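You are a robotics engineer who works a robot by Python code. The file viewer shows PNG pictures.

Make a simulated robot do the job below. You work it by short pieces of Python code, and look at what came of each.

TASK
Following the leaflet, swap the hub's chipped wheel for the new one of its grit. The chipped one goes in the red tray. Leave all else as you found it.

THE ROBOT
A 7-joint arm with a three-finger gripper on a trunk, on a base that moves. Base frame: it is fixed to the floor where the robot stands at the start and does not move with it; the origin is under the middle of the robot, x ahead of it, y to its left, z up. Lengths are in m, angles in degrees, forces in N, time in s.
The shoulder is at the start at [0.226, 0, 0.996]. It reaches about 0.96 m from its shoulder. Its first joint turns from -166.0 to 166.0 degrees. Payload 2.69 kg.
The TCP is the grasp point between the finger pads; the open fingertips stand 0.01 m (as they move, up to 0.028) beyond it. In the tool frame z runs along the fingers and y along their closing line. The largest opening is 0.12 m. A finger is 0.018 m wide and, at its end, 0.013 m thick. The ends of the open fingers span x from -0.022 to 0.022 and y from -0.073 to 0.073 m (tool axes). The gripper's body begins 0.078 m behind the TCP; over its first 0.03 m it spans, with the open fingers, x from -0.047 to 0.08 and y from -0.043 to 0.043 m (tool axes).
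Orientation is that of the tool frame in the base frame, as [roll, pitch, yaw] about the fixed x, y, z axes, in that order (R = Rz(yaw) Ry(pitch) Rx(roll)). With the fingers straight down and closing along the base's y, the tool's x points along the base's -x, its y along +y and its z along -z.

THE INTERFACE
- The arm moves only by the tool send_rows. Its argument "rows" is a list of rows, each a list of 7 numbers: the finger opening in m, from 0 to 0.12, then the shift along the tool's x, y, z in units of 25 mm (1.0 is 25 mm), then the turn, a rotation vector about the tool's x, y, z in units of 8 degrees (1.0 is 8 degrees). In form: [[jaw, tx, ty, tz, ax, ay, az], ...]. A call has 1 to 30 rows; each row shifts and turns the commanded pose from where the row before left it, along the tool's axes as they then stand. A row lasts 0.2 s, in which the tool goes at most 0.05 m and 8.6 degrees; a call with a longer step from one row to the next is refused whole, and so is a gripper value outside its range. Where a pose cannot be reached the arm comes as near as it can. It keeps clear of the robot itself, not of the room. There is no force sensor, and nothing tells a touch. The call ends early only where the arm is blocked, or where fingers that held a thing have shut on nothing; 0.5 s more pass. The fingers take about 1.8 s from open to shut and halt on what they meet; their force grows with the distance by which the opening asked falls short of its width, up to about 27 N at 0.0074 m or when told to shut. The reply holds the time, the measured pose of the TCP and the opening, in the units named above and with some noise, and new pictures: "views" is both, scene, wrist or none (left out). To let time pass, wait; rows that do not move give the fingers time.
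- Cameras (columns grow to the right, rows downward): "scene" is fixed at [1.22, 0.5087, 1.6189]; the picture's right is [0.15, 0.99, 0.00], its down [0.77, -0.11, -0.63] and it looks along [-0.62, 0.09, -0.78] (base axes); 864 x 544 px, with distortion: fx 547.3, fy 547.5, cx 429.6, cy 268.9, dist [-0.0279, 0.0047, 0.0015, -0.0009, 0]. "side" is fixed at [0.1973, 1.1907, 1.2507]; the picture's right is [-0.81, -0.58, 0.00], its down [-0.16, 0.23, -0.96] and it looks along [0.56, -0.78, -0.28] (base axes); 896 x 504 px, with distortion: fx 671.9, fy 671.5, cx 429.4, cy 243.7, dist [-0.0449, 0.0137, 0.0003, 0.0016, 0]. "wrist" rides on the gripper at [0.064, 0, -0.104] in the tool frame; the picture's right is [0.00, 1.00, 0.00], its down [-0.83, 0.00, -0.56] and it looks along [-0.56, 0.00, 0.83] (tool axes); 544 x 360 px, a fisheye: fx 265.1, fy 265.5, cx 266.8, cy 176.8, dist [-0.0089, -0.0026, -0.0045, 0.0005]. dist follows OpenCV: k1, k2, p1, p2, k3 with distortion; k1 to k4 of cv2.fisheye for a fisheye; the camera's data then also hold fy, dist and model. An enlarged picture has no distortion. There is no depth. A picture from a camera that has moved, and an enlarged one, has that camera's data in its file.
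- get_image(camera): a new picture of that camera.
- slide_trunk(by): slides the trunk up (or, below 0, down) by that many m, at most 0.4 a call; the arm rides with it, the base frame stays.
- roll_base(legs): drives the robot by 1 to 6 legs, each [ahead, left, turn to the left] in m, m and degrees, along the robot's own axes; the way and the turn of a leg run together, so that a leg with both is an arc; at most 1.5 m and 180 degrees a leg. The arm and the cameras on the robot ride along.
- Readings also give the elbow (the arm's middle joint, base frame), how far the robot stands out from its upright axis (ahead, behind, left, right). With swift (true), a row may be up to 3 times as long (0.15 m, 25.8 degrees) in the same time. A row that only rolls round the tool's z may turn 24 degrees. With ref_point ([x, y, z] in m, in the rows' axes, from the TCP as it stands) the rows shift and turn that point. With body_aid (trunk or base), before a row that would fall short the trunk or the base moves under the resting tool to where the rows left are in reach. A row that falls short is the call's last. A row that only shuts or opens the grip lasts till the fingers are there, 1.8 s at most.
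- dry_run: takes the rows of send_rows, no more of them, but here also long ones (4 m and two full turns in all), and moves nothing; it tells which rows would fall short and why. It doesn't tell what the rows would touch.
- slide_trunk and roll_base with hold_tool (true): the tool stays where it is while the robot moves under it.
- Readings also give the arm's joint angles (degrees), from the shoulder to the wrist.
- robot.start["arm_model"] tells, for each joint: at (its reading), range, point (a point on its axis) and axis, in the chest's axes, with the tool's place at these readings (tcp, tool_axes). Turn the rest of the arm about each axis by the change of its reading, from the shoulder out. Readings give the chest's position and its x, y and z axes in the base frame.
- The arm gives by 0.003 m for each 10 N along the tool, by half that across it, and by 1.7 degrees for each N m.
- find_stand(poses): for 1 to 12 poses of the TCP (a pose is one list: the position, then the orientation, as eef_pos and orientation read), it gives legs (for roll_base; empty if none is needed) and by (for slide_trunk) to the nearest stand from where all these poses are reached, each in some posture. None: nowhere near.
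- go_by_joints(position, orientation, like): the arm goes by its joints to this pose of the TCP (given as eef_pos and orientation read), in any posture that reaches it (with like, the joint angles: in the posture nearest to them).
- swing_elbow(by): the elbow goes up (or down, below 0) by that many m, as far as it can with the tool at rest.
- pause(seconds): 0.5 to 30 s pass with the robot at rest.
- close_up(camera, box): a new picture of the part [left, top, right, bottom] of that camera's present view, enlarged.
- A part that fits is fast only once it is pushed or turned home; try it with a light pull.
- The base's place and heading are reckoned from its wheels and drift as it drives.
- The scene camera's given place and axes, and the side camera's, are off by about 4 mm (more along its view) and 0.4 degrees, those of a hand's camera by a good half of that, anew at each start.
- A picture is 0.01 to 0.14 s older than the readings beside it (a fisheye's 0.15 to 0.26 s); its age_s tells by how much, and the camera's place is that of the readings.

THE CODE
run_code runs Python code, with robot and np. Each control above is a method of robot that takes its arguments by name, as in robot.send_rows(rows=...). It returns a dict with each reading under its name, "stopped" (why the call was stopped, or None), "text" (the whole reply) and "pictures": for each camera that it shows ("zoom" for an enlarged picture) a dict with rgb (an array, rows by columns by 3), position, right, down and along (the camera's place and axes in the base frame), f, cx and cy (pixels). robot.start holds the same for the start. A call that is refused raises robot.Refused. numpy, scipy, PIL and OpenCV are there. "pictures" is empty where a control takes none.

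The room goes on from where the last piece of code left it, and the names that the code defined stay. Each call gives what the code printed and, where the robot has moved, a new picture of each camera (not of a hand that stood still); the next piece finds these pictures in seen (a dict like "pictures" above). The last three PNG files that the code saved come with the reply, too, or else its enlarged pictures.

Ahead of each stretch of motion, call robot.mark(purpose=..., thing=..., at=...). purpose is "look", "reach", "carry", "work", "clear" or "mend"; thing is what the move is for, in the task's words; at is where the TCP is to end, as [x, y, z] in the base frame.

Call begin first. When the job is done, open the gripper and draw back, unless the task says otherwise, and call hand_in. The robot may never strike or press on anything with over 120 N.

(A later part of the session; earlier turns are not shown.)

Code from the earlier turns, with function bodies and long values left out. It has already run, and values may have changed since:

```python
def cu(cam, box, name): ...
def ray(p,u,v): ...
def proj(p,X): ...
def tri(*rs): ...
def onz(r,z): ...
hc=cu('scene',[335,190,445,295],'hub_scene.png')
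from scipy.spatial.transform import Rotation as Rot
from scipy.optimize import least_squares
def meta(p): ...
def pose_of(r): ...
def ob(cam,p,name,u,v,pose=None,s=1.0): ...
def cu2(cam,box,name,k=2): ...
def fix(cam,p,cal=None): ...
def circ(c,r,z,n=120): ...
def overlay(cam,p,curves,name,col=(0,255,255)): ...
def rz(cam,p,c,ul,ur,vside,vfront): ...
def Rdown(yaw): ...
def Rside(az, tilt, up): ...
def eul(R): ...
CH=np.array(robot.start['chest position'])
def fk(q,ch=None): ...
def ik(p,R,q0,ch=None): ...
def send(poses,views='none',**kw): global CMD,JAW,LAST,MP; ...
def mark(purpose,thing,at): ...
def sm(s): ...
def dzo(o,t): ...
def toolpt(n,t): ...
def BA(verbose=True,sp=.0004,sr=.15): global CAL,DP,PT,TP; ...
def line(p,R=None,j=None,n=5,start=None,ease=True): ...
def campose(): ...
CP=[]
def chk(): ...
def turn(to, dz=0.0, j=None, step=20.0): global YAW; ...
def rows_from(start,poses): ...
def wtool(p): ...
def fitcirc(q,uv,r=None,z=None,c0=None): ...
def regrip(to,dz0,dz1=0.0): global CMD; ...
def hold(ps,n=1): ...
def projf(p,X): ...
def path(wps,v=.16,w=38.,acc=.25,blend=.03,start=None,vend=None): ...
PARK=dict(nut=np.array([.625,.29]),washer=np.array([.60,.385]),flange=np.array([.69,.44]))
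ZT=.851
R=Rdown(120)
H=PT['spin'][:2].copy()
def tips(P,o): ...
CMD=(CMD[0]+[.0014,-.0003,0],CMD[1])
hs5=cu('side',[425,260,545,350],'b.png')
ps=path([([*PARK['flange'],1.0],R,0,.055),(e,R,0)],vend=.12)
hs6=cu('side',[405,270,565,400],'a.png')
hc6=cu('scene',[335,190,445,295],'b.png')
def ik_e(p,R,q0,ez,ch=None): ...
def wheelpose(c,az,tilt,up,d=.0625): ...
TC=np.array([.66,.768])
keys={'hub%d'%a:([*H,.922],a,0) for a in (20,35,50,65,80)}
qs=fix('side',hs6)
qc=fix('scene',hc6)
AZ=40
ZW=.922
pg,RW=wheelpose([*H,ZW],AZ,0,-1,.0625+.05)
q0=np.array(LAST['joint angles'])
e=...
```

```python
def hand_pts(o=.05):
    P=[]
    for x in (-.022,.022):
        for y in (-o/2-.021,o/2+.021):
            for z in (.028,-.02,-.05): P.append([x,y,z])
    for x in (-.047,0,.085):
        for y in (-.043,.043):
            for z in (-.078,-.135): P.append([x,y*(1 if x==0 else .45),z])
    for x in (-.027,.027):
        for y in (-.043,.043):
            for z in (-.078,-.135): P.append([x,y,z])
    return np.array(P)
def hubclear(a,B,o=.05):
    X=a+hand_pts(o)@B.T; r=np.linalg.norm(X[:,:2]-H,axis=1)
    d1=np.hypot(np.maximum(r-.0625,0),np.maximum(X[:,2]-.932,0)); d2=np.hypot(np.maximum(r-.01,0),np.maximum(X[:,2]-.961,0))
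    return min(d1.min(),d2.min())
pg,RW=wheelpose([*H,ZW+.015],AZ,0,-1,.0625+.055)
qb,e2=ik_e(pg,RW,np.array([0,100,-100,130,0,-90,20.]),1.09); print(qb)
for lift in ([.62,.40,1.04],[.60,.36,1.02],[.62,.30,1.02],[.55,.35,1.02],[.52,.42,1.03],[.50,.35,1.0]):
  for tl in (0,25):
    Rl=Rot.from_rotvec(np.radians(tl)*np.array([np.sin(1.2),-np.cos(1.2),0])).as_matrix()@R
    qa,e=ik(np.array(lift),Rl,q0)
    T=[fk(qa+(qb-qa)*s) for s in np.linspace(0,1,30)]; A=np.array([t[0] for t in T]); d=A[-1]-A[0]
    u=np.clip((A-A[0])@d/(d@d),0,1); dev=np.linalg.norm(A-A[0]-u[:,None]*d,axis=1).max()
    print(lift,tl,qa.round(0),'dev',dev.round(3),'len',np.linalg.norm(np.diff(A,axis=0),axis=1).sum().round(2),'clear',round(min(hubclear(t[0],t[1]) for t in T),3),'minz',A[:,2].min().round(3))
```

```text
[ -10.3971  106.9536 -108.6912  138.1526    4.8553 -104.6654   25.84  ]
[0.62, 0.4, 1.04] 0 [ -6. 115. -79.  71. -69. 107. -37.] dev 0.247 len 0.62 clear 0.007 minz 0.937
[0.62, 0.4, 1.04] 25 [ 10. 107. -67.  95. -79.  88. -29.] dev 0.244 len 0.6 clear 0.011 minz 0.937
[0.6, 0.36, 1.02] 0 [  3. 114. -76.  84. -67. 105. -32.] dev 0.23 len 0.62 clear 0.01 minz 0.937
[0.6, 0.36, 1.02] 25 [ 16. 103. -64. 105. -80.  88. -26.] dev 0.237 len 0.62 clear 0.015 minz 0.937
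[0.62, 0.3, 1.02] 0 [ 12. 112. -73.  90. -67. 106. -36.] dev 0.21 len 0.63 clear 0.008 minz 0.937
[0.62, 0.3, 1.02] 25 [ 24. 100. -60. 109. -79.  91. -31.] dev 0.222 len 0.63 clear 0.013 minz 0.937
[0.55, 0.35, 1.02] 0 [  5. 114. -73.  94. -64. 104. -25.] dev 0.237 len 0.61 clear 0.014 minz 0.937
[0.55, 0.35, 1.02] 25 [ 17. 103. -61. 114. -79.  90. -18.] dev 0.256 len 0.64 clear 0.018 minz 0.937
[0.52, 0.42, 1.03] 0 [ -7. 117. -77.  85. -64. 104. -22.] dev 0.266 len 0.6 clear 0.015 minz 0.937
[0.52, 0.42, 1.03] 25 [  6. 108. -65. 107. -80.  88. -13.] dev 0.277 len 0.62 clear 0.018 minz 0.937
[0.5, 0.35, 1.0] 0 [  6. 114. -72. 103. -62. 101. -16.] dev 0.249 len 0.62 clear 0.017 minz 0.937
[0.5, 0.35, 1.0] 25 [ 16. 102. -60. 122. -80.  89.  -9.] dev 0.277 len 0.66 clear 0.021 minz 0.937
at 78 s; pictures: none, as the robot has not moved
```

```python
pg,RW=wheelpose([*H,ZW],AZ,0,-1,.0625+.05)
qb,e2=ik_e(pg,RW,np.array([0,100,-100,130,0,-90,20.]),1.08)
L0=np.array([.685,.43,.98])
qa,e=ik(L0,R,q0)
def bez(P,s):
    P=[np.array(p,float) for p in P]
    while len(P)>1: P=[a*(1-s)+b*s for a,b in zip(P[:-1],P[1:])]
    return P[0]
def flip(qa,qb,ctrl,n,jaw,ez=None):
    out=[];Q=[];q=qa.copy(); ea,eb=fk(qa)[2][3,2],fk(qb)[2][3,2]
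    for s in np.linspace(0,1,n+1)[1:]:
        w=qa[4:]+(qb[4:]-qa[4:])*s; p=bez(ctrl,s)
        def f(x):
            a,B,pts=fk(np.concatenate([x,w])); return np.concatenate([(a-p)*1000,[(pts[3,2]-ea-(eb-ea)*s)*300]])
        x=least_squares(f,q[:4]).x; q=np.concatenate([x,w]); a,B,_=fk(q)
        out.append((p,Rot.from_matrix(B).as_matrix(),jaw));Q.append(q)
    return out,np.array(Q)
fp,Q=flip(qa,qb,[L0,[.66,.41,1.06],[.47,.45,1.04],pg],24,.044)
fp[-1]=(pg,RW,.044)
for (p,B,_),q,r in zip(fp,Q,rows_from((L0,R),fp)): print(p.round(3),B[:,2].round(2),q.round(0),round(hubclear(p,B),3),round(np.linalg.norm(r[4:])*8,1))
test=[(*wheelpose([*H,ZW],a,0,-1),.044) for a in (40,30)]+[(*wheelpose([*PT['pink'][:2],.95],5,6,-1),.044)]
print(robot.dry_run(rows=rows_from(CMD,[(L0,R,.07)]+fp+test))['text'])
```

```text
[0.681 0.428 0.989] [-0.01  0.18 -0.98] [ -5. 109. -81.  67. -72.  95. -44.] 0.06 10.4
[0.676 0.426 0.998] [-0.02  0.33 -0.94] [  2. 108. -79.  75. -69.  87. -41.] 0.061 9.1
[0.669 0.425 1.005] [-0.03  0.46 -0.89] [  8. 108. -78.  81. -66.  78. -38.] 0.063 8.6
[0.661 0.425 1.012] [-0.04  0.57 -0.82] [ 13. 108. -77.  87. -62.  69. -35.] 0.068 8.3
[0.651 0.424 1.017] [-0.06  0.67 -0.74] [ 18. 108. -78.  92. -59.  61. -32.] 0.072 8.2
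[0.641 0.425 1.021] [-0.07  0.75 -0.66] [ 21. 107. -78.  97. -56.  52. -29.] 0.069 8.2
[0.63  0.426 1.025] [-0.07  0.82 -0.57] [ 25. 107. -80. 102. -53.  43. -26.] 0.069 8.3
[0.619 0.427 1.027] [-0.07  0.88 -0.48] [ 28. 107. -81. 107. -49.  35. -23.] 0.071 8.4
[0.607 0.428 1.028] [-0.07  0.92 -0.39] [ 30. 107. -83. 111. -46.  26. -20.] 0.076 8.6
[0.595 0.43  1.028] [-0.05  0.95 -0.3 ] [ 31. 107. -85. 115. -43.  17. -17.] 0.067 8.7
[0.583 0.432 1.027] [-0.03  0.98 -0.21] [ 32. 107. -87. 119. -40.   8. -14.] 0.059 8.8
[0.571 0.434 1.025] [ 0.    0.99 -0.14] [ 33. 107. -89. 123. -36.  -0. -11.] 0.051 8.9
[0.56  0.436 1.022] [ 0.05  1.   -0.07] [ 32. 107. -91. 127. -33.  -9.  -7.] 0.045 8.8
[0.548 0.438 1.018] [ 0.09  1.   -0.02] [ 31. 107. -93. 131. -30. -18.  -4.] 0.039 8.7
[0.537 0.441 1.013] [0.15 0.99 0.02] [ 30. 106. -95. 134. -27. -26.  -1.] 0.033 8.4
[0.528 0.443 1.007] [0.21 0.98 0.05] [ 27. 106. -97. 137. -23. -35.   2.] 0.028 8.1
[0.519 0.446 1.   ] [0.27 0.96 0.06] [ 24. 106. -98. 139. -20. -44.   5.] 0.025 7.7
[0.511 0.448 0.992] [0.34 0.94 0.06] [  21.  106. -100.  141.  -17.  -52.    8.] 0.025 7.3
[0.504 0.451 0.983] [0.4  0.91 0.05] [  16.  106. -101.  142.  -14.  -61.   11.] 0.019 6.8
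[0.499 0.453 0.973] [0.47 0.88 0.04] [  12.  106. -102.  143.  -10.  -70.   14.] 0.017 6.4
[0.495 0.455 0.962] [0.54 0.84 0.02] [   7.  106. -104.  143.   -7.  -78.   17.] 0.02 6.0
[0.493 0.457 0.949] [0.62 0.79 0.01] [   1.  106. -106.  142.   -4.  -87.   20.] 0.023 5.8
[0.493 0.459 0.936] [ 0.69  0.72 -0.01] [  -5.  106. -108.  140.   -1.  -96.   23.] 0.024 5.9
[0.495 0.46  0.922] [ 0.77  0.64 -0.  ] [ -11.  106. -111.  137.    3. -104.   26.] 0.025 6.4
every row is in reach
at 78 s; pictures: scene, wrist, side
```

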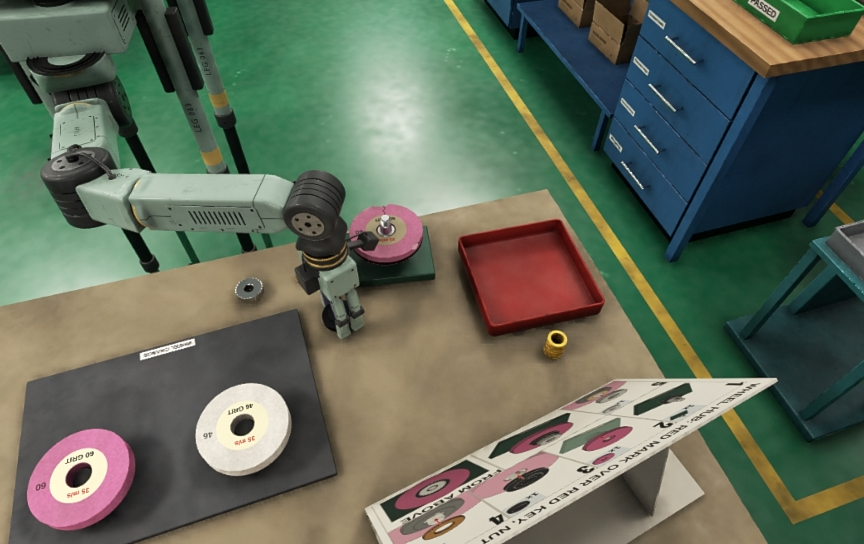

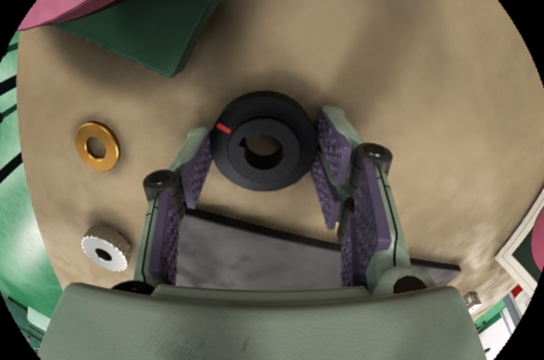

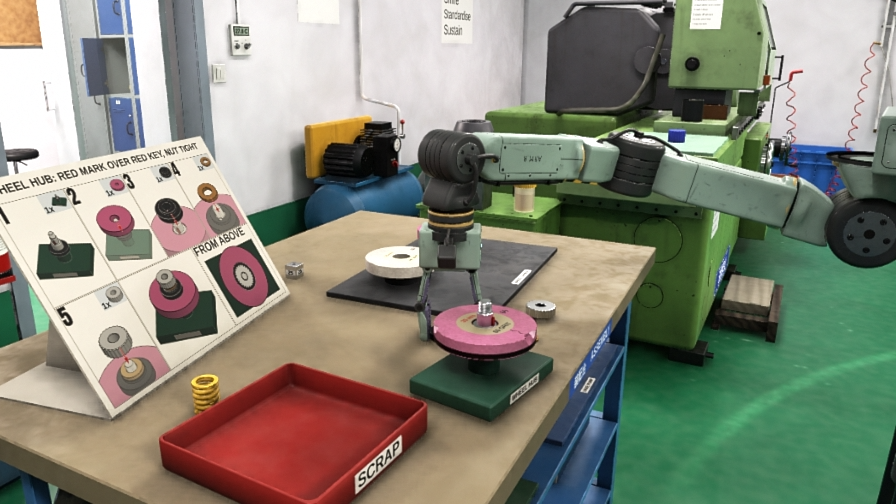

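```python
L0=np.array([.692,.437,.975]); qa,e=ik(L0,R,q0)
fp,Q=flip(qa,qb,[L0,[.67,.43,1.07],[.46,.47,1.04],pg],28,.044)
fp[-1]=(pg,RW,.044)
print(max(np.linalg.norm(r[4:])*8 for r in rows_from((L0,R),fp)),Q[:,3].max(),min(hubclear(p,B) for p,B,_ in fp))
def subdiv(start,ps,lim=8.5):
    out=[];p,R_=start
    for q,S,j in ps:
        rv=Rot.from_matrix(R_.T@S).as_rotvec(); n=int(np.ceil(max(np.degrees(np.linalg.norm(rv))/lim,np.linalg.norm(q-p)/.049,1e-6)))
        out+=[(p+(q-p)*i/n,R_@Rot.from_rotvec(rv*i/n).as_matrix(),j) for i in range(1,n+1)]; p,R_=q,S
    return out
c=CMD[0].copy()
up=[(c+[0,0,.008],R,.07),(c+[0,0,.03],R,.07),(c+[0,0,.056],R,.07),(c+[-.001,-.001,.079],R,.044),(L0,R,.044)]
fp=subdiv((L0,R),fp); print(len(fp))
t=robot.dry_run(rows=rows_from(CMD,([(L0,R,.07)]+fp)[:30]))['text']; print(t)
assert t=='every row is in reach'
mark('clear','flange',L0)
send([(c,R,.07)])
mark('reach','chipped wheel',pg)
send(up+fp[:20])
assert LAST['joint angles'][5]<-15
send(hold(fp[20:],2)); chk()
s11=cu('side',[440,260,660,400],'a.png')
```

```text
9.376092918073125 142.0080845239256 0.010892378236067321
29
every row is in reach
t 78.8 pos [0.6948 0.44   0.8786] err mm [-0.2  0.  -0.4] rot err [ 0.09  0.05 -0.1 ] open 0.0704 q [-11.5, 102.0, -89.7, 62.1, -79.4, 95.9, -45.7] elbow [0.5629, 0.1038, 1.0711] chest [0.126, -0.0006, 0.9957]
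STOPPED time_s: 83.7
eef_pos: [0.5599, 0.4505, 1.0271]
orientation: [-98.3, -57.1, 5.1]
opening: 0.0435
joint angles: [25.3, 73.5, -72.6, 124.6, -110.3, 28.8, 47.3]
elbow: [0.5539, -0.1189, 0.9016]
joints allow a turn about the tool's z of: [140.0, -290.0]
trunk travel left (down, up): [-0.572, 0.041]
robot x, y, heading: [0.0008, -0.0017, -0.0]
stands out: [0.627, 0.306, 0.481, 0.306]
chest position: [0.1226, -0.0003, 0.9951]
chest axes: [[1.0, -0.0004, 0.0038], [0.0004, 1.0, -0.0003], [-0.0038, 0.0003, 1.0]]
stopped in row 23: the arm was blocked; the commanded pose is now the measured one
Traceback (most recent call last):
  File "code41", line 20, in <module>
    send(up+fp[:20])
    ~~~~^^^^^^^^^^^^
  File "code14", line 10, in send
    if r['stopped']: print('STOPPED',r['text']); raise RuntimeError('stopped')
                                                 ^^^^^^^^^^^^^^^^^^^^^^^^^^^^^
RuntimeError: stopped
at 84 s; pictures: scene, wrist, side
```

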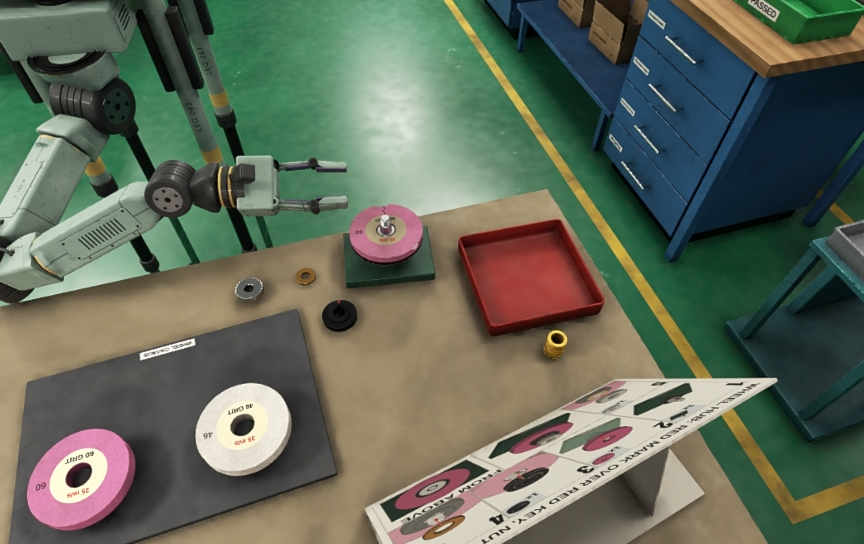

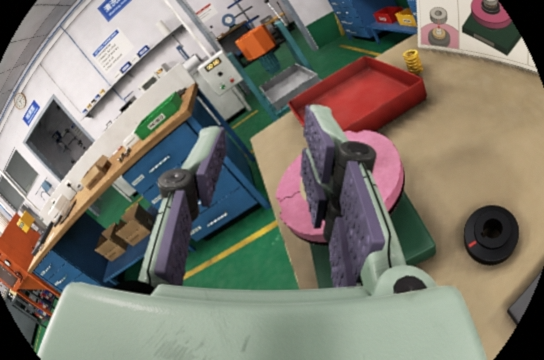

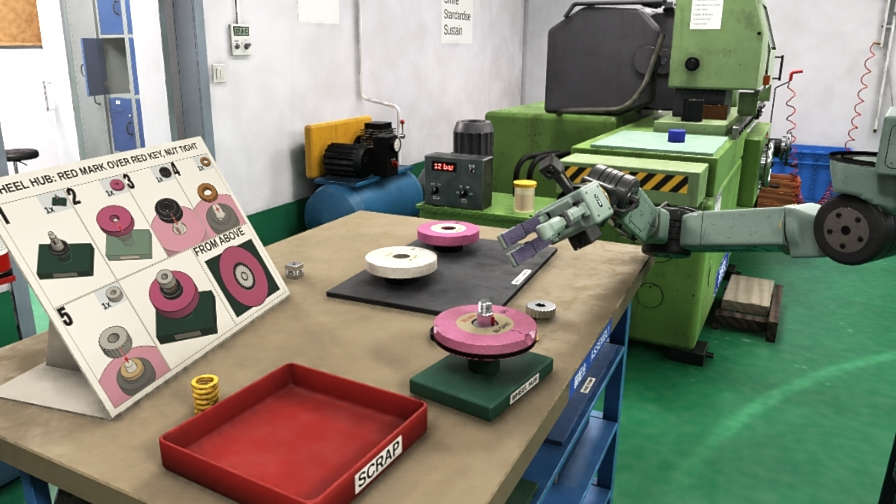

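```python
a=cu('side',[600,170,780,290],'a.png'); b=cu('side',[405,270,565,400],'b.png'); c_=cu('scene',[335,190,445,295],'c.png')
print(campose())
```

```text
(array([0.5604, 0.4494, 1.0268]), array([[ 0.5394,  0.8415,  0.0302],
       [ 0.048 , -0.0665,  0.9966],
       [ 0.8407, -0.5361, -0.0763]]))
at 84 s; pictures: a.png, b.png, c.png
```

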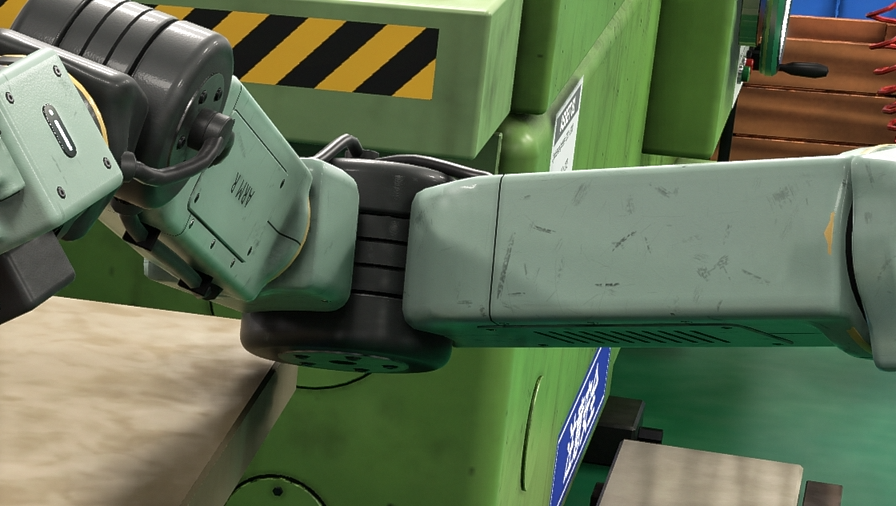

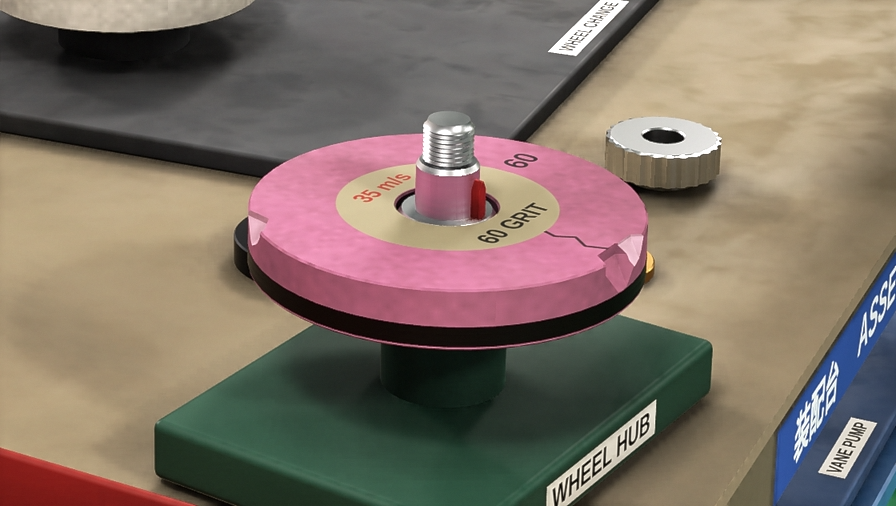

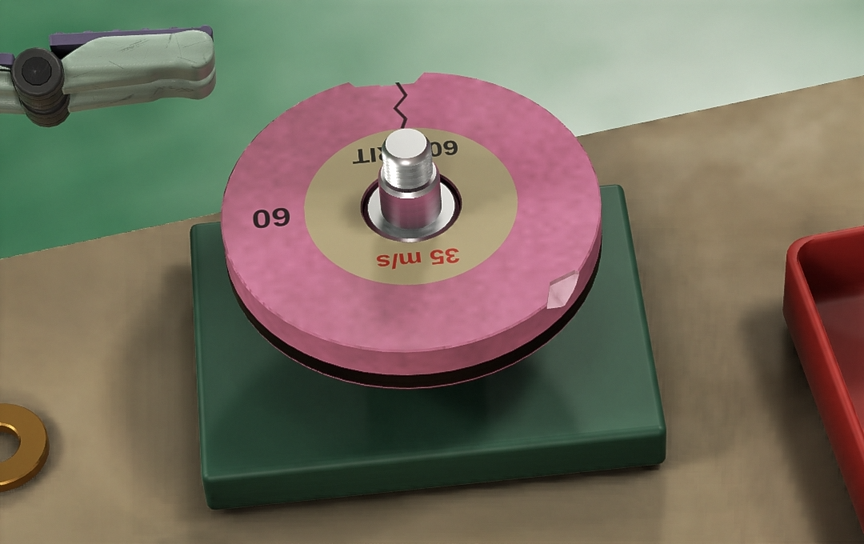

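```python
mark('mend','chipped wheel',MP[0])
r=robot.swing_elbow(by=.18); print(r['text']); LAST=r; MP=pose_of(r); CMD=MP
```

```text
time_s: 85.6
eef_pos: [0.5618, 0.4517, 1.0236]
orientation: [-98.2, -57.0, 5.5]
opening: 0.0435
joint angles: [25.5, 73.5, -73.1, 124.3, -109.4, 28.2, 46.4]
elbow: [0.5563, -0.1193, 0.9036]
out of reach, approached as far as the arm can: row 1
trunk travel left (down, up): [-0.572, 0.041]
robot x, y, heading: [0.0016, 0.0046, -0.1]
stands out: [0.628, 0.306, 0.482, 0.306]
chest position: [0.1233, 0.0023, 0.996]
chest axes: [[1.0, 0.0001, 0.0042], [-0.0001, 1.0, -0.0017], [-0.0042, 0.0017, 1.0]]
stopped: the arm was blocked; the commanded pose is now the measured one
at 86 s; pictures: scene, wrist, side
```

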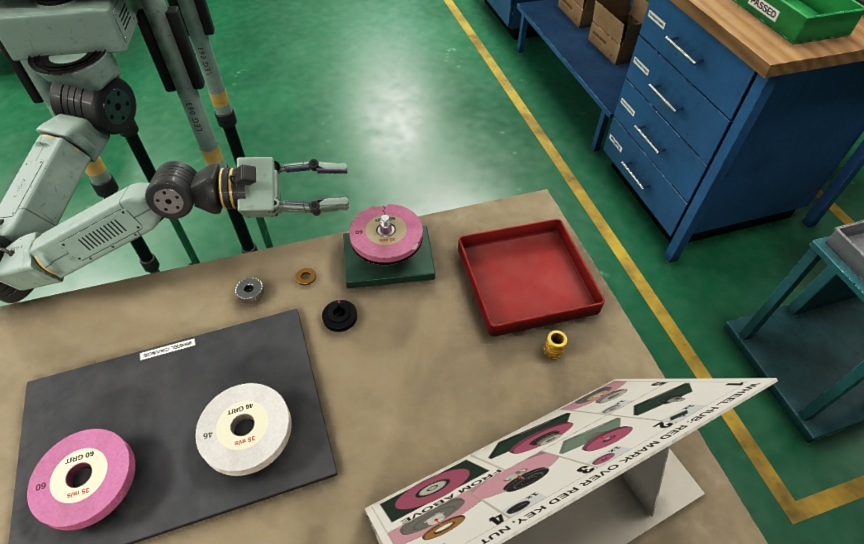

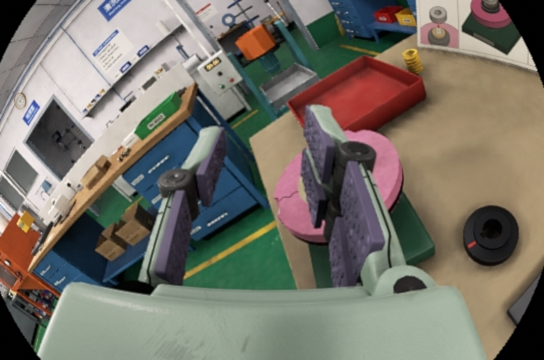

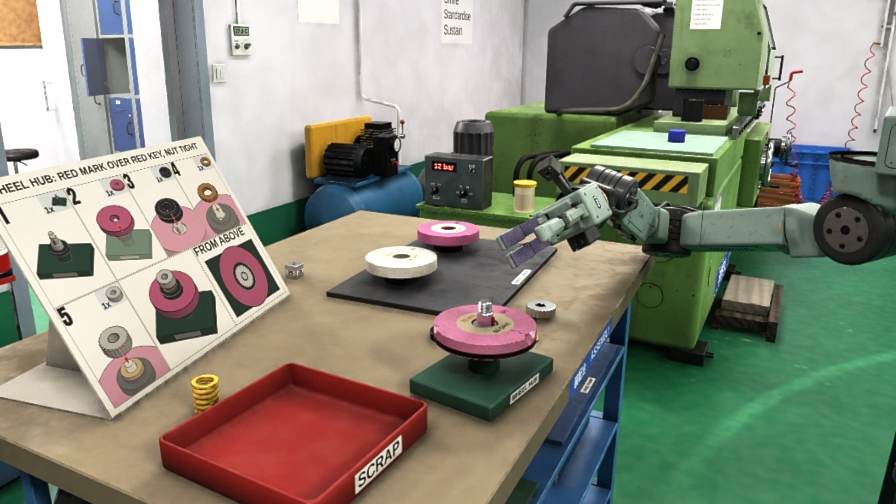

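```python
mark('mend','chipped wheel',MP[0]+[-.025,0,0])
r=robot.roll_base(legs=[[-.025,0,0]]); print(r['text']); LAST=r; MP=pose_of(r); CMD=MP
a=cu('side',[600,170,780,290],'a.png')
```

```text
time_s: 88.7
eef_pos: [0.5679, 0.4481, 1.0232]
orientation: [-98.4, -57.2, 5.3]
opening: 0.0435
joint angles: [26.8, 77.2, -75.4, 124.2, -109.5, 24.6, 48.5]
elbow: [0.5568, -0.1285, 0.9265]
trunk travel left (down, up): [-0.572, 0.041]
robot x, y, heading: [0.0017, 0.0046, -0.1]
stands out: [0.631, 0.306, 0.479, 0.306]
chest position: [0.1262, -0.0, 0.9952]
chest axes: [[1.0, 0.0, -0.0001], [0.0, 1.0, 0.0], [0.0001, 0.0, 1.0]]
stopped in leg 1: the robot was blocked; the commanded pose is now the measured one
at 89 s; pictures: scene, wrist, side, a.png
```

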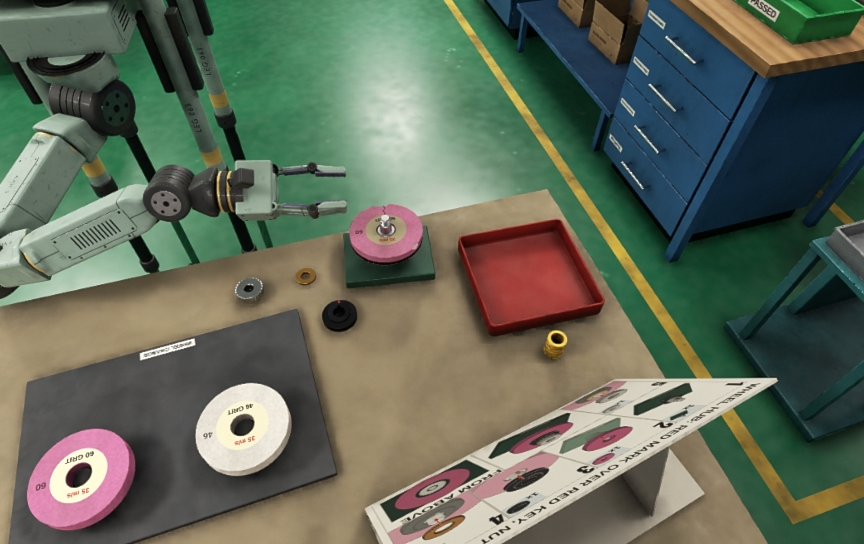

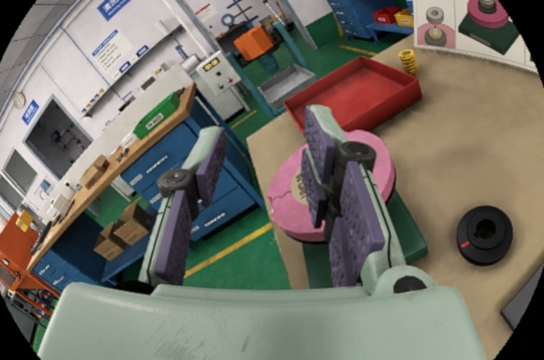

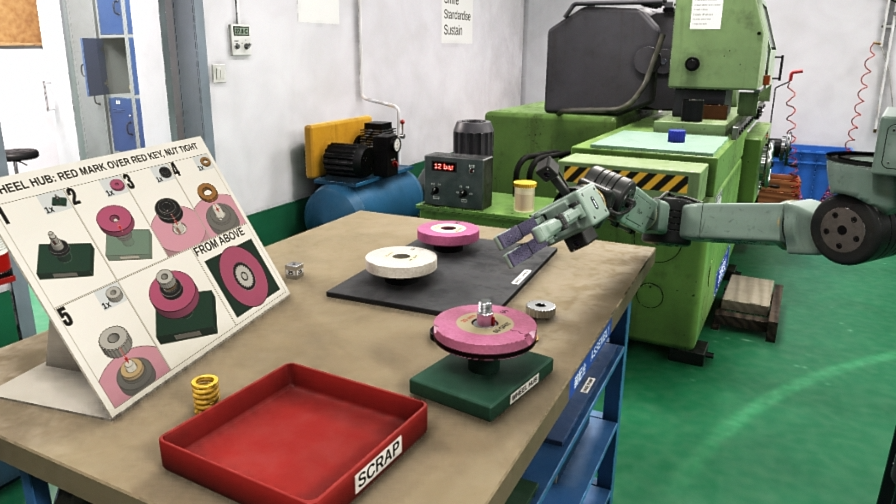

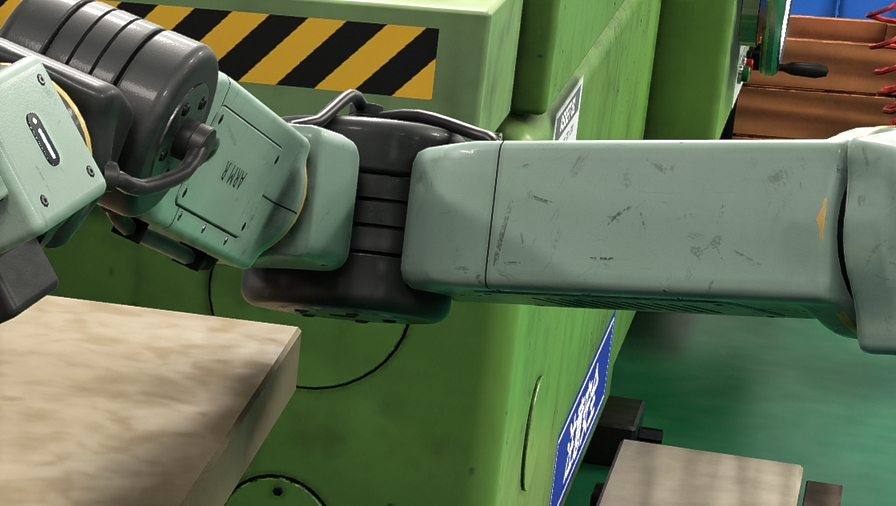

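```python
CH=np.array(LAST['chest position']); q0=np.array(LAST['joint angles'])
for az,dz,back in [(40,0,.05),(40,.02,.06),(45,.03,.06),(50,.03,.06),(50,.06,.06)]:
    p_,R_=wheelpose([*H,ZW+dz],az,0,-1,.0625+back)
    qb,e2=ik_e(p_,R_,np.array([0,100,-100,130,0,-90,20.]),1.10)
    T=[fk(q0+(qb-q0)*s) for s in np.linspace(0,1,30)]; A=np.array([t[0] for t in T]); d=A[-1]-A[0]
    u=np.clip((A-A[0])@d/(d@d),0,1); dev=np.linalg.norm(A-A[0]-u[:,None]*d,axis=1).max()
    print(az,dz,back,qb.round(0),'dev',dev.round(3),'clear',round(min(hubclear(t[0],t[1],.044) for t in T),3),'elbow z',[float(t[2][3,2].round(3)) for t in T[:12:2]])
    print(A[::4].round(3).tolist())
```

```text
40 0 0.05 [ -12.  109. -113.  137.    5. -104.   30.] dev 0.191 clear 0.012 elbow z [0.924, 0.936, 0.948, 0.96, 0.973, 0.985]
[[0.567, 0.448, 1.022], [0.467, 0.48, 1.049], [0.408, 0.494, 1.076], [0.389, 0.509, 1.087], [0.399, 0.526, 1.073], [0.424, 0.534, 1.031], [0.456, 0.519, 0.976], [0.488, 0.475, 0.93]]
40 0.02 0.06 [ -11.  109. -108.  139.    7. -105.   27.] dev 0.192 clear 0.02 elbow z [0.924, 0.936, 0.948, 0.961, 0.973, 0.985]
[[0.567, 0.448, 1.022], [0.467, 0.477, 1.055], [0.408, 0.489, 1.088], [0.389, 0.5, 1.105], [0.399, 0.516, 1.095], [0.423, 0.524, 1.056], [0.453, 0.511, 1.001], [0.481, 0.469, 0.951]]
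45 0.03 0.06 [  -3.  108. -106.  142.    3.  -97.   24.] dev 0.186 clear 0.02 elbow z [0.924, 0.936, 0.948, 0.961, 0.973, 0.985]
[[0.567, 0.448, 1.022], [0.472, 0.472, 1.054], [0.414, 0.48, 1.086], [0.393, 0.487, 1.104], [0.401, 0.499, 1.099], [0.425, 0.506, 1.067], [0.456, 0.496, 1.016], [0.487, 0.459, 0.963]]
50 0.03 0.06 [   3.  108. -106.  144.   -2.  -88.   24.] dev 0.178 clear 0.02 elbow z [0.924, 0.936, 0.948, 0.961, 0.973, 0.985]
[[0.567, 0.448, 1.022], [0.478, 0.468, 1.049], [0.421, 0.474, 1.076], [0.399, 0.479, 1.093], [0.404, 0.486, 1.091], [0.428, 0.492, 1.064], [0.46, 0.483, 1.017], [0.494, 0.451, 0.964]]
50 0.06 0.06 [  6. 108. -99. 144.   2. -86.  20.] dev 0.172 clear 0.033 elbow z [0.924, 0.936, 0.948, 0.961, 0.973, 0.985]
[[0.567, 0.448, 1.022], [0.48, 0.465, 1.057], [0.426, 0.468, 1.091], [0.406, 0.471, 1.115], [0.412, 0.478, 1.118], [0.435, 0.484, 1.096], [0.465, 0.478, 1.051], [0.495, 0.45, 0.995]]
at 89 s; pictures: none, as the robot has not moved
```

```python
p_,R_=wheelpose([*H,ZW+.04],40,0,-1,.0625+.06)
qb,e2=ik_e(p_,R_,np.array([0,100,-100,130,0,-90,20.]),1.10)
T=[fk(q0+(qb-q0)*s) for s in np.linspace(0,1,30)]; A=np.array([t[0] for t in T]); d=A[-1]-A[0]
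u=np.clip((A-A[0])@d/(d@d),0,1); print(qb,np.linalg.norm(A-A[0]-u[:,None]*d,axis=1).max(),min(hubclear(t[0],t[1],.044) for t in T))
mark('reach','chipped wheel',p_)
r=robot.go_by_joints(position=list(map(float,p_)),orientation=eul(R_),like=list(map(float,qb))); print(r['text']); LAST=r; MP=pose_of(r)
CMD=(p_,R_) if not r['stopped'] else MP
JAW=.044
print((MP[0]-CMD[0])*1e3); chk()
s11=cu('side',[500,250,680,370],'a.png'); c11=cu('scene',[240,130,390,240],'b.png')
```

```text
[  -8.6666  108.2609 -103.8777  139.6317    8.0219 -104.4462   23.5038] 0.18866173199839856 0.02099780429512383
time_s: 92.1
eef_pos: [0.4869, 0.4535, 0.9614]
orientation: [-90.2, 0.0, -49.9]
opening: 0.0435
joint angles: [-7.8, 105.2, -102.2, 139.7, 6.3, -104.7, 20.1]
elbow: [0.5683, 0.0796, 1.081]
trunk travel left (down, up): [-0.572, 0.041]
robot x, y, heading: [0.0016, 0.0046, -0.1]
stands out: [0.643, 0.306, 0.488, 0.306]
chest position: [0.1257, -0.0007, 0.9954]
chest axes: [[1.0, 0.0, 0.0], [0.0, 1.0, 0.0001], [0.0, -0.0001, 1.0]]
[-0.2776 -0.1664 -0.6   ]
  cam-derived [0.4883 0.4536 0.9615] err [ 1.1613 -0.1002 -0.5087] [-0.05 -0.07 -0.04]
at 92 s; pictures: scene, wrist, side, a.png, b.png
```

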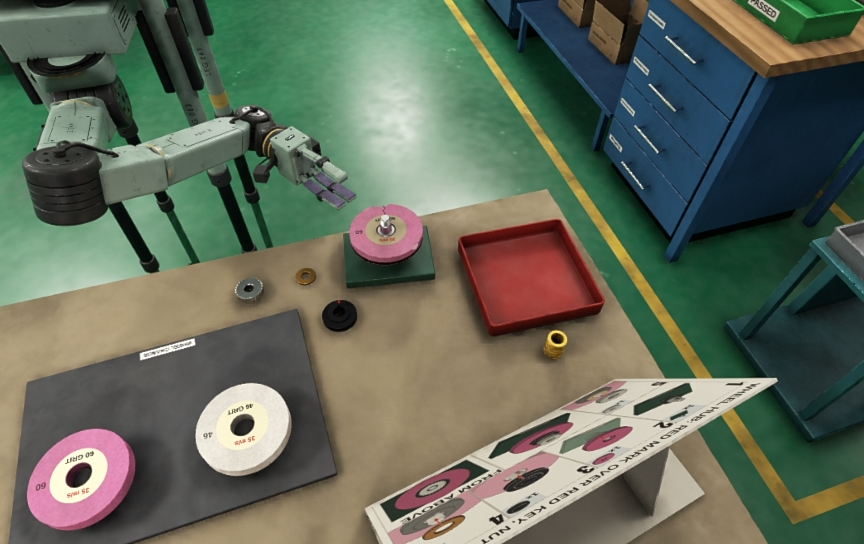

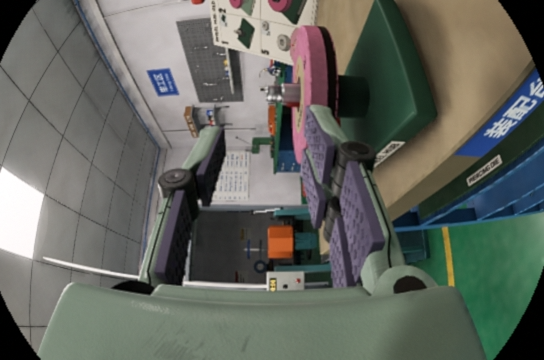

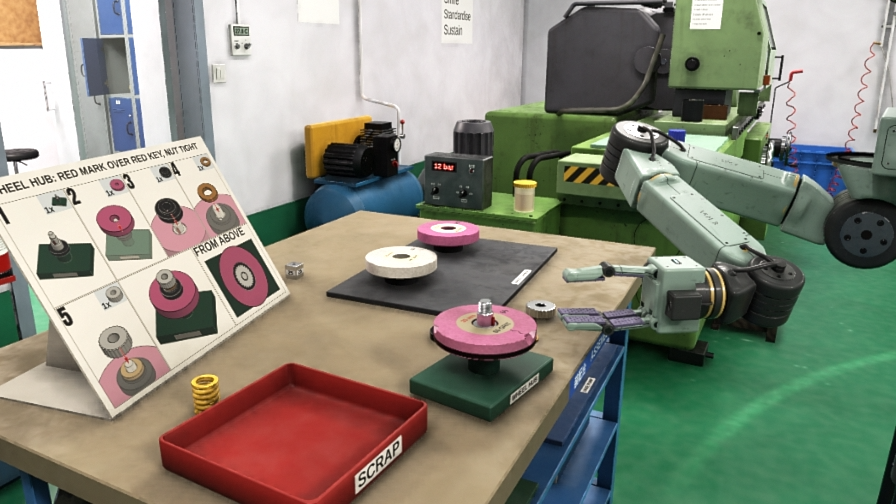

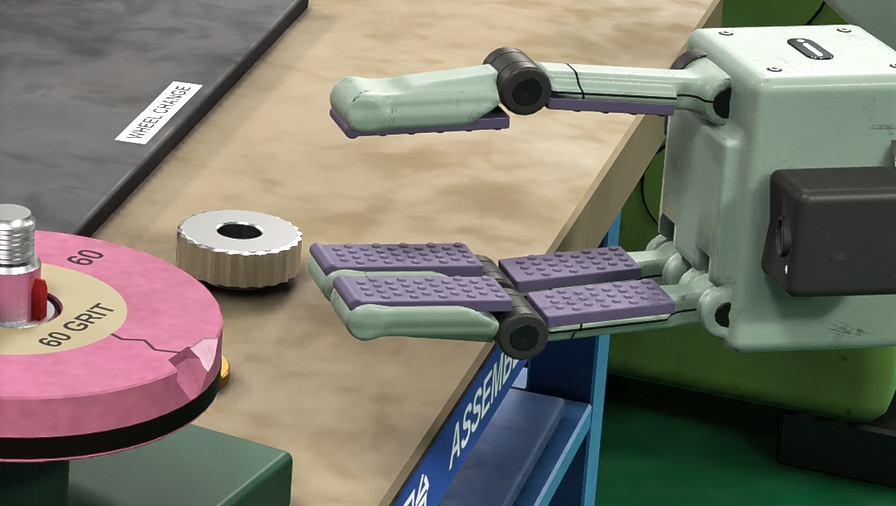

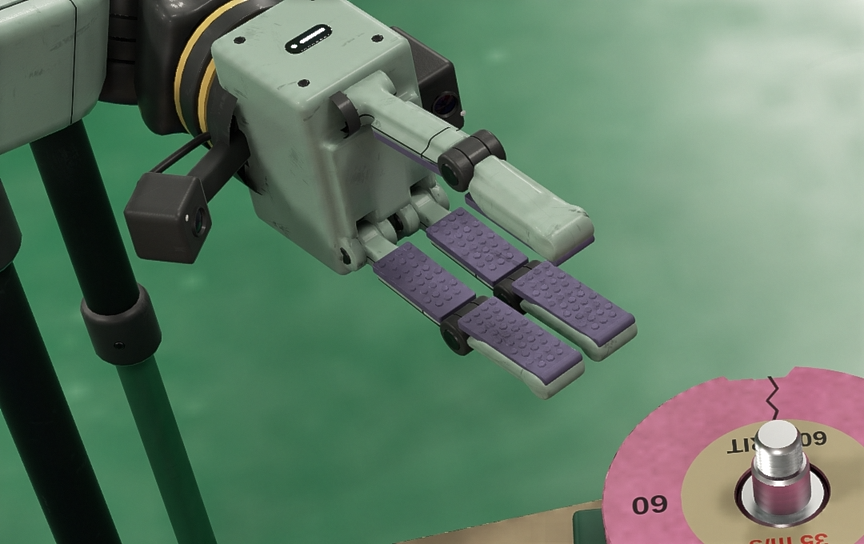

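```python
P4=((MP[0]+CP[-1][2][0])/2,CMD[1])
def tp(P,n): return P[0]+P[1]@toolpt('T:'+n,TP)
for cam,p,lst in [('side',s11,[('h:0:-1@.0435',(527.5,89)),('h:-.013:-1@.0435',(524.5,336)),('b:-1:-1:2',(774,69)),('b:1:-1:2',(726,34)),('b:1:-1:1',(844,31))]),('scene',c11,[('b:1:-1:1',(239.5,40)),('b:1:-1:2',(304,83)),('b:-1:-1:2',(377,39)),('h:0:1@.0435',(452,174)),('h:.013:1@.0435',(453,339))])]:
    for n,uv in lst: print(cam,n,np.array(uv)-proj(fix(cam,p),tp(P4,n))[0])
w20=cu2('wrist',[250,15,400,165],'a.png')
overlay('wrist',w20,[circ(H,.0625,.932),circ(H,.0625,.912),circ(H,.0065,.9611,20),circ(H,.029,.902,60)],'a.png')
```

```text
side h:0:-1@.0435 [ 1.4543 -6.8842]
side h:-.013:-1@.0435 [ 1.5731 -2.804 ]
side b:-1:-1:2 [ 3.9456 -3.9652]
side b:1:-1:2 [ 4.1155 -2.6727]
side b:1:-1:1 [ 4.1319 -2.8776]
scene b:1:-1:1 [-2.7209 -3.6283]
scene b:1:-1:2 [-2.0554 -3.2952]
scene b:-1:-1:2 [-2.8966 -2.5511]
scene h:0:1@.0435 [ 1.8325 -3.6553]
scene h:.013:1@.0435 [ 1.1736 -1.9883]
at 92 s; pictures: a.png
```

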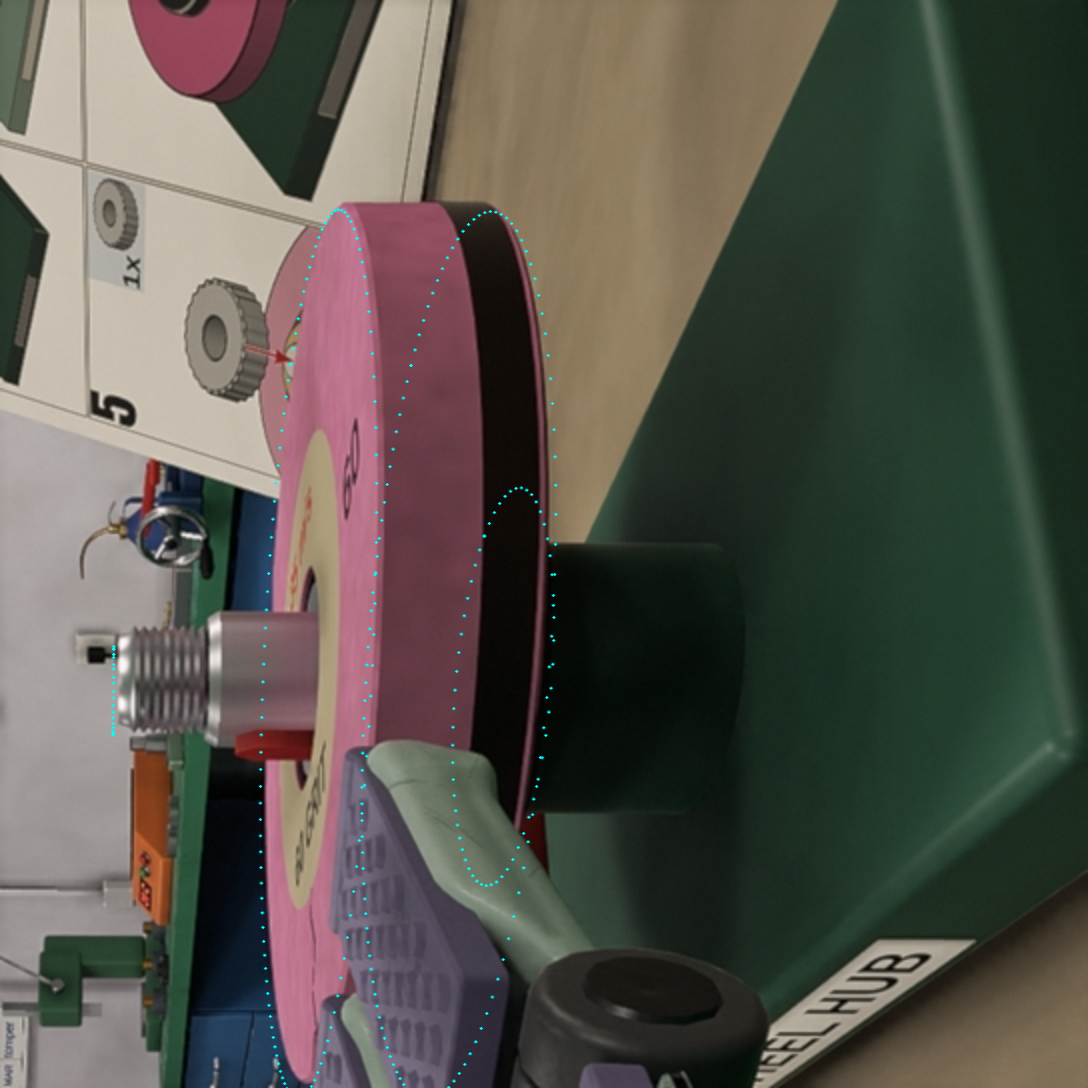

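```python
D=.0625
gw_,RW=wheelpose([*H,.9217],40,0,-1,D)
pg=gw_-RW[:,2]*.055
mark('reach','chipped wheel',gw_)
ps=path([(pg,RW,.044,.018),(gw_,RW,.044)],v=.1,vend=.12)
send(hold(ps,2)); chk()
s12=cu('side',[420,280,600,400],'a.png'); w21=cu2('wrist',[190,40,350,200],'b.png',1)
```

```text
t 94.2 pos [0.5333 0.4925 0.9223] err mm [0.1598 0.2664 0.6   ] rot err [-0.06  0.08  0.  ] open 0.0435 q [-8.7, 102.1, -108.7, 129.4, 0.3, -96.0, 22.2] elbow [0.5717, 0.0877, 1.0619] chest [0.1257, -0.0007, 0.9954]
  cam-derived [0.5331 0.4918 0.9216] err [-0.034  -0.4228 -0.0669] [ 0.05  0.02 -0.12]
at 94 s; pictures: scene, wrist, side, a.png, b.png
```

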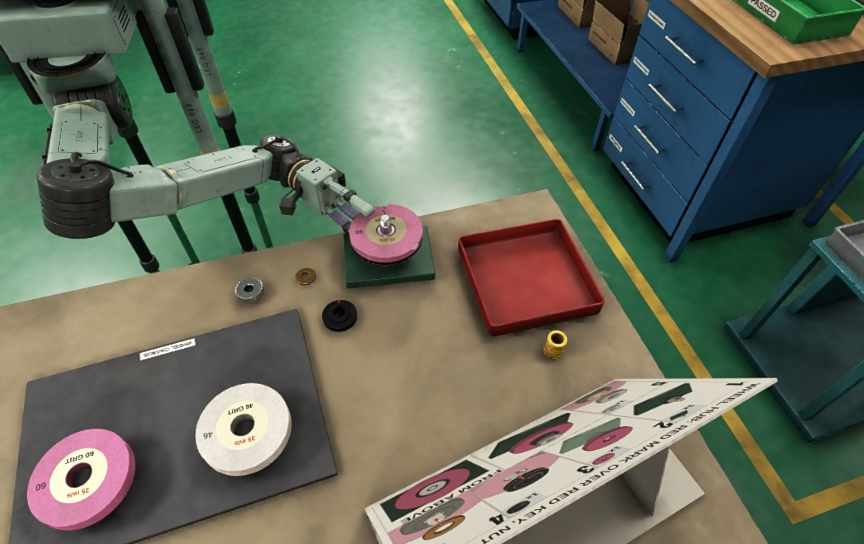

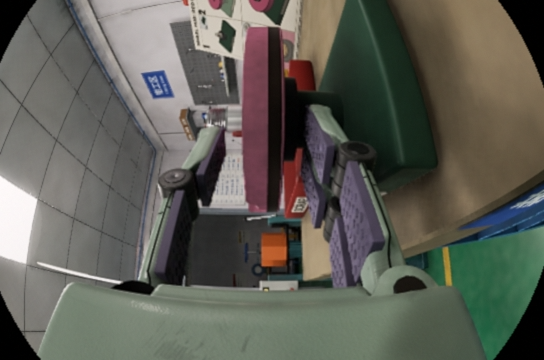

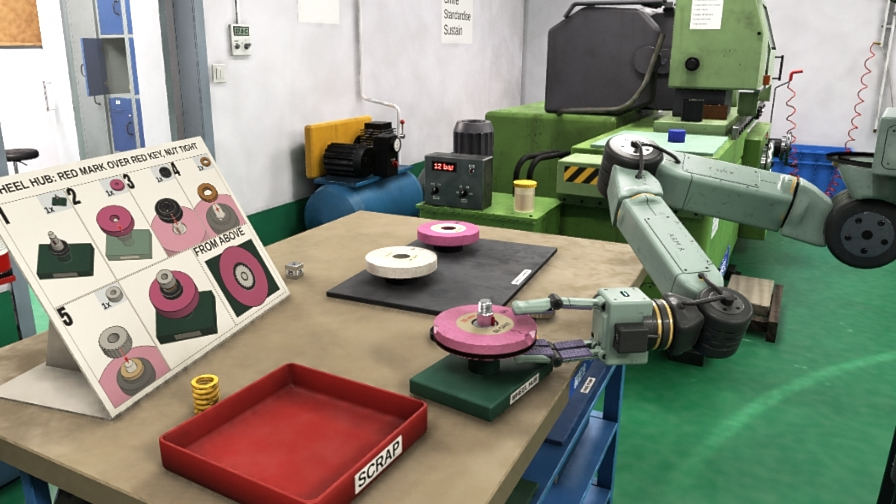

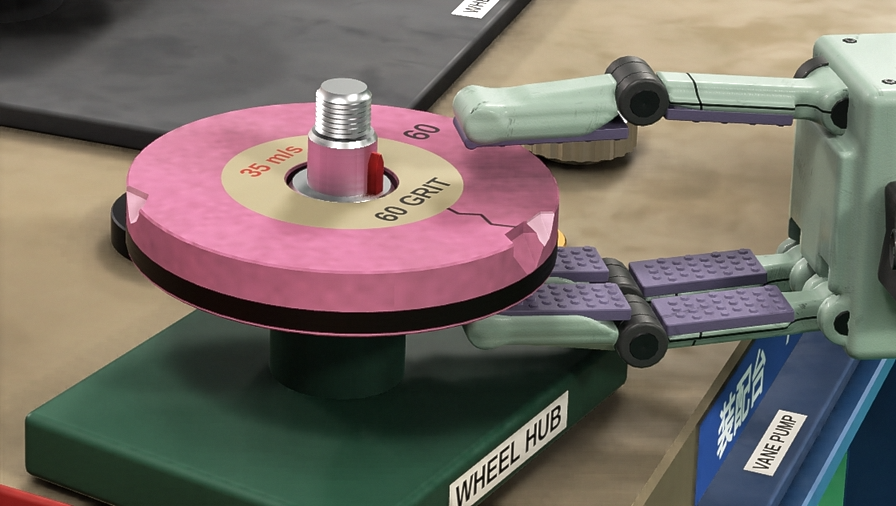

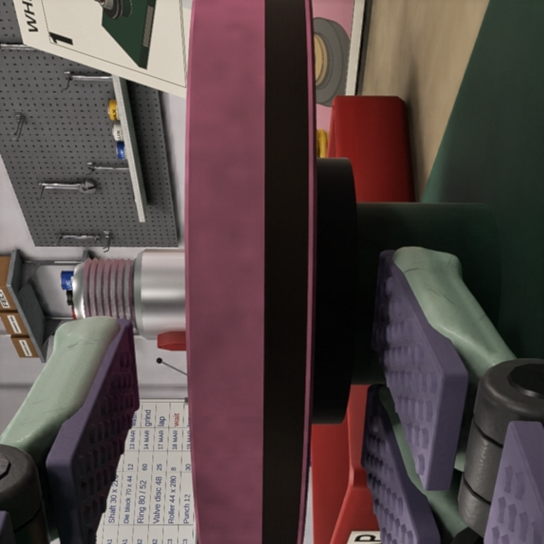

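```python
g=gw_+[0,0,.0007]
send([(g,RW,.044),(g,RW,0.0),(g,RW,0.0)]); chk()
w22=cu2('wrist',[170,15,370,225],'c.png',1)
assert .016<LAST['opening']<.022
mark('carry','chipped wheel',g+[0,0,.068])
send(hold(path([(g+[0,0,.068],RW,0)],v=.05,acc=.04,vend=.2),2)); chk()
s13=cu('side',[420,240,600,370],'a.png'); w23=cu2('wrist',[170,15,370,225],'b.png',1)
```

```text
t 95.5 pos [0.5333 0.4925 0.9225] err mm [0.1598 0.2664 0.1   ] rot err [-0.06  0.08  0.1 ] open 0.0199 q [-8.7, 102.1, -108.7, 129.4, 0.3, -96.0, 22.2] elbow [0.5715, 0.0883, 1.0589] chest [0.1257, -0.0007, 0.9954]
  cam-derived [0.5331 0.4918 0.9218] err [-0.0577 -0.4147 -0.6169] [ 0.07 -0.   -0.11]
t 98.2 pos [0.533  0.4936 0.9906] err mm [-0.1402  1.3664  0.2   ] rot err [ 0.05 -0.22  0.  ] open 0.0199 q [-5.8, 107.7, -99.2, 130.8, 9.0, -93.6, 18.2] elbow [0.5677, 0.0684, 1.0984] chest [0.1262, 0.0007, 0.9943]
  cam-derived [0.5323 0.4927 0.9909] err [-0.804   0.5005  0.5094] [-0.03 -0.18  0.06]
at 98 s; pictures: scene, wrist, side, c.png, a.png, b.png
```

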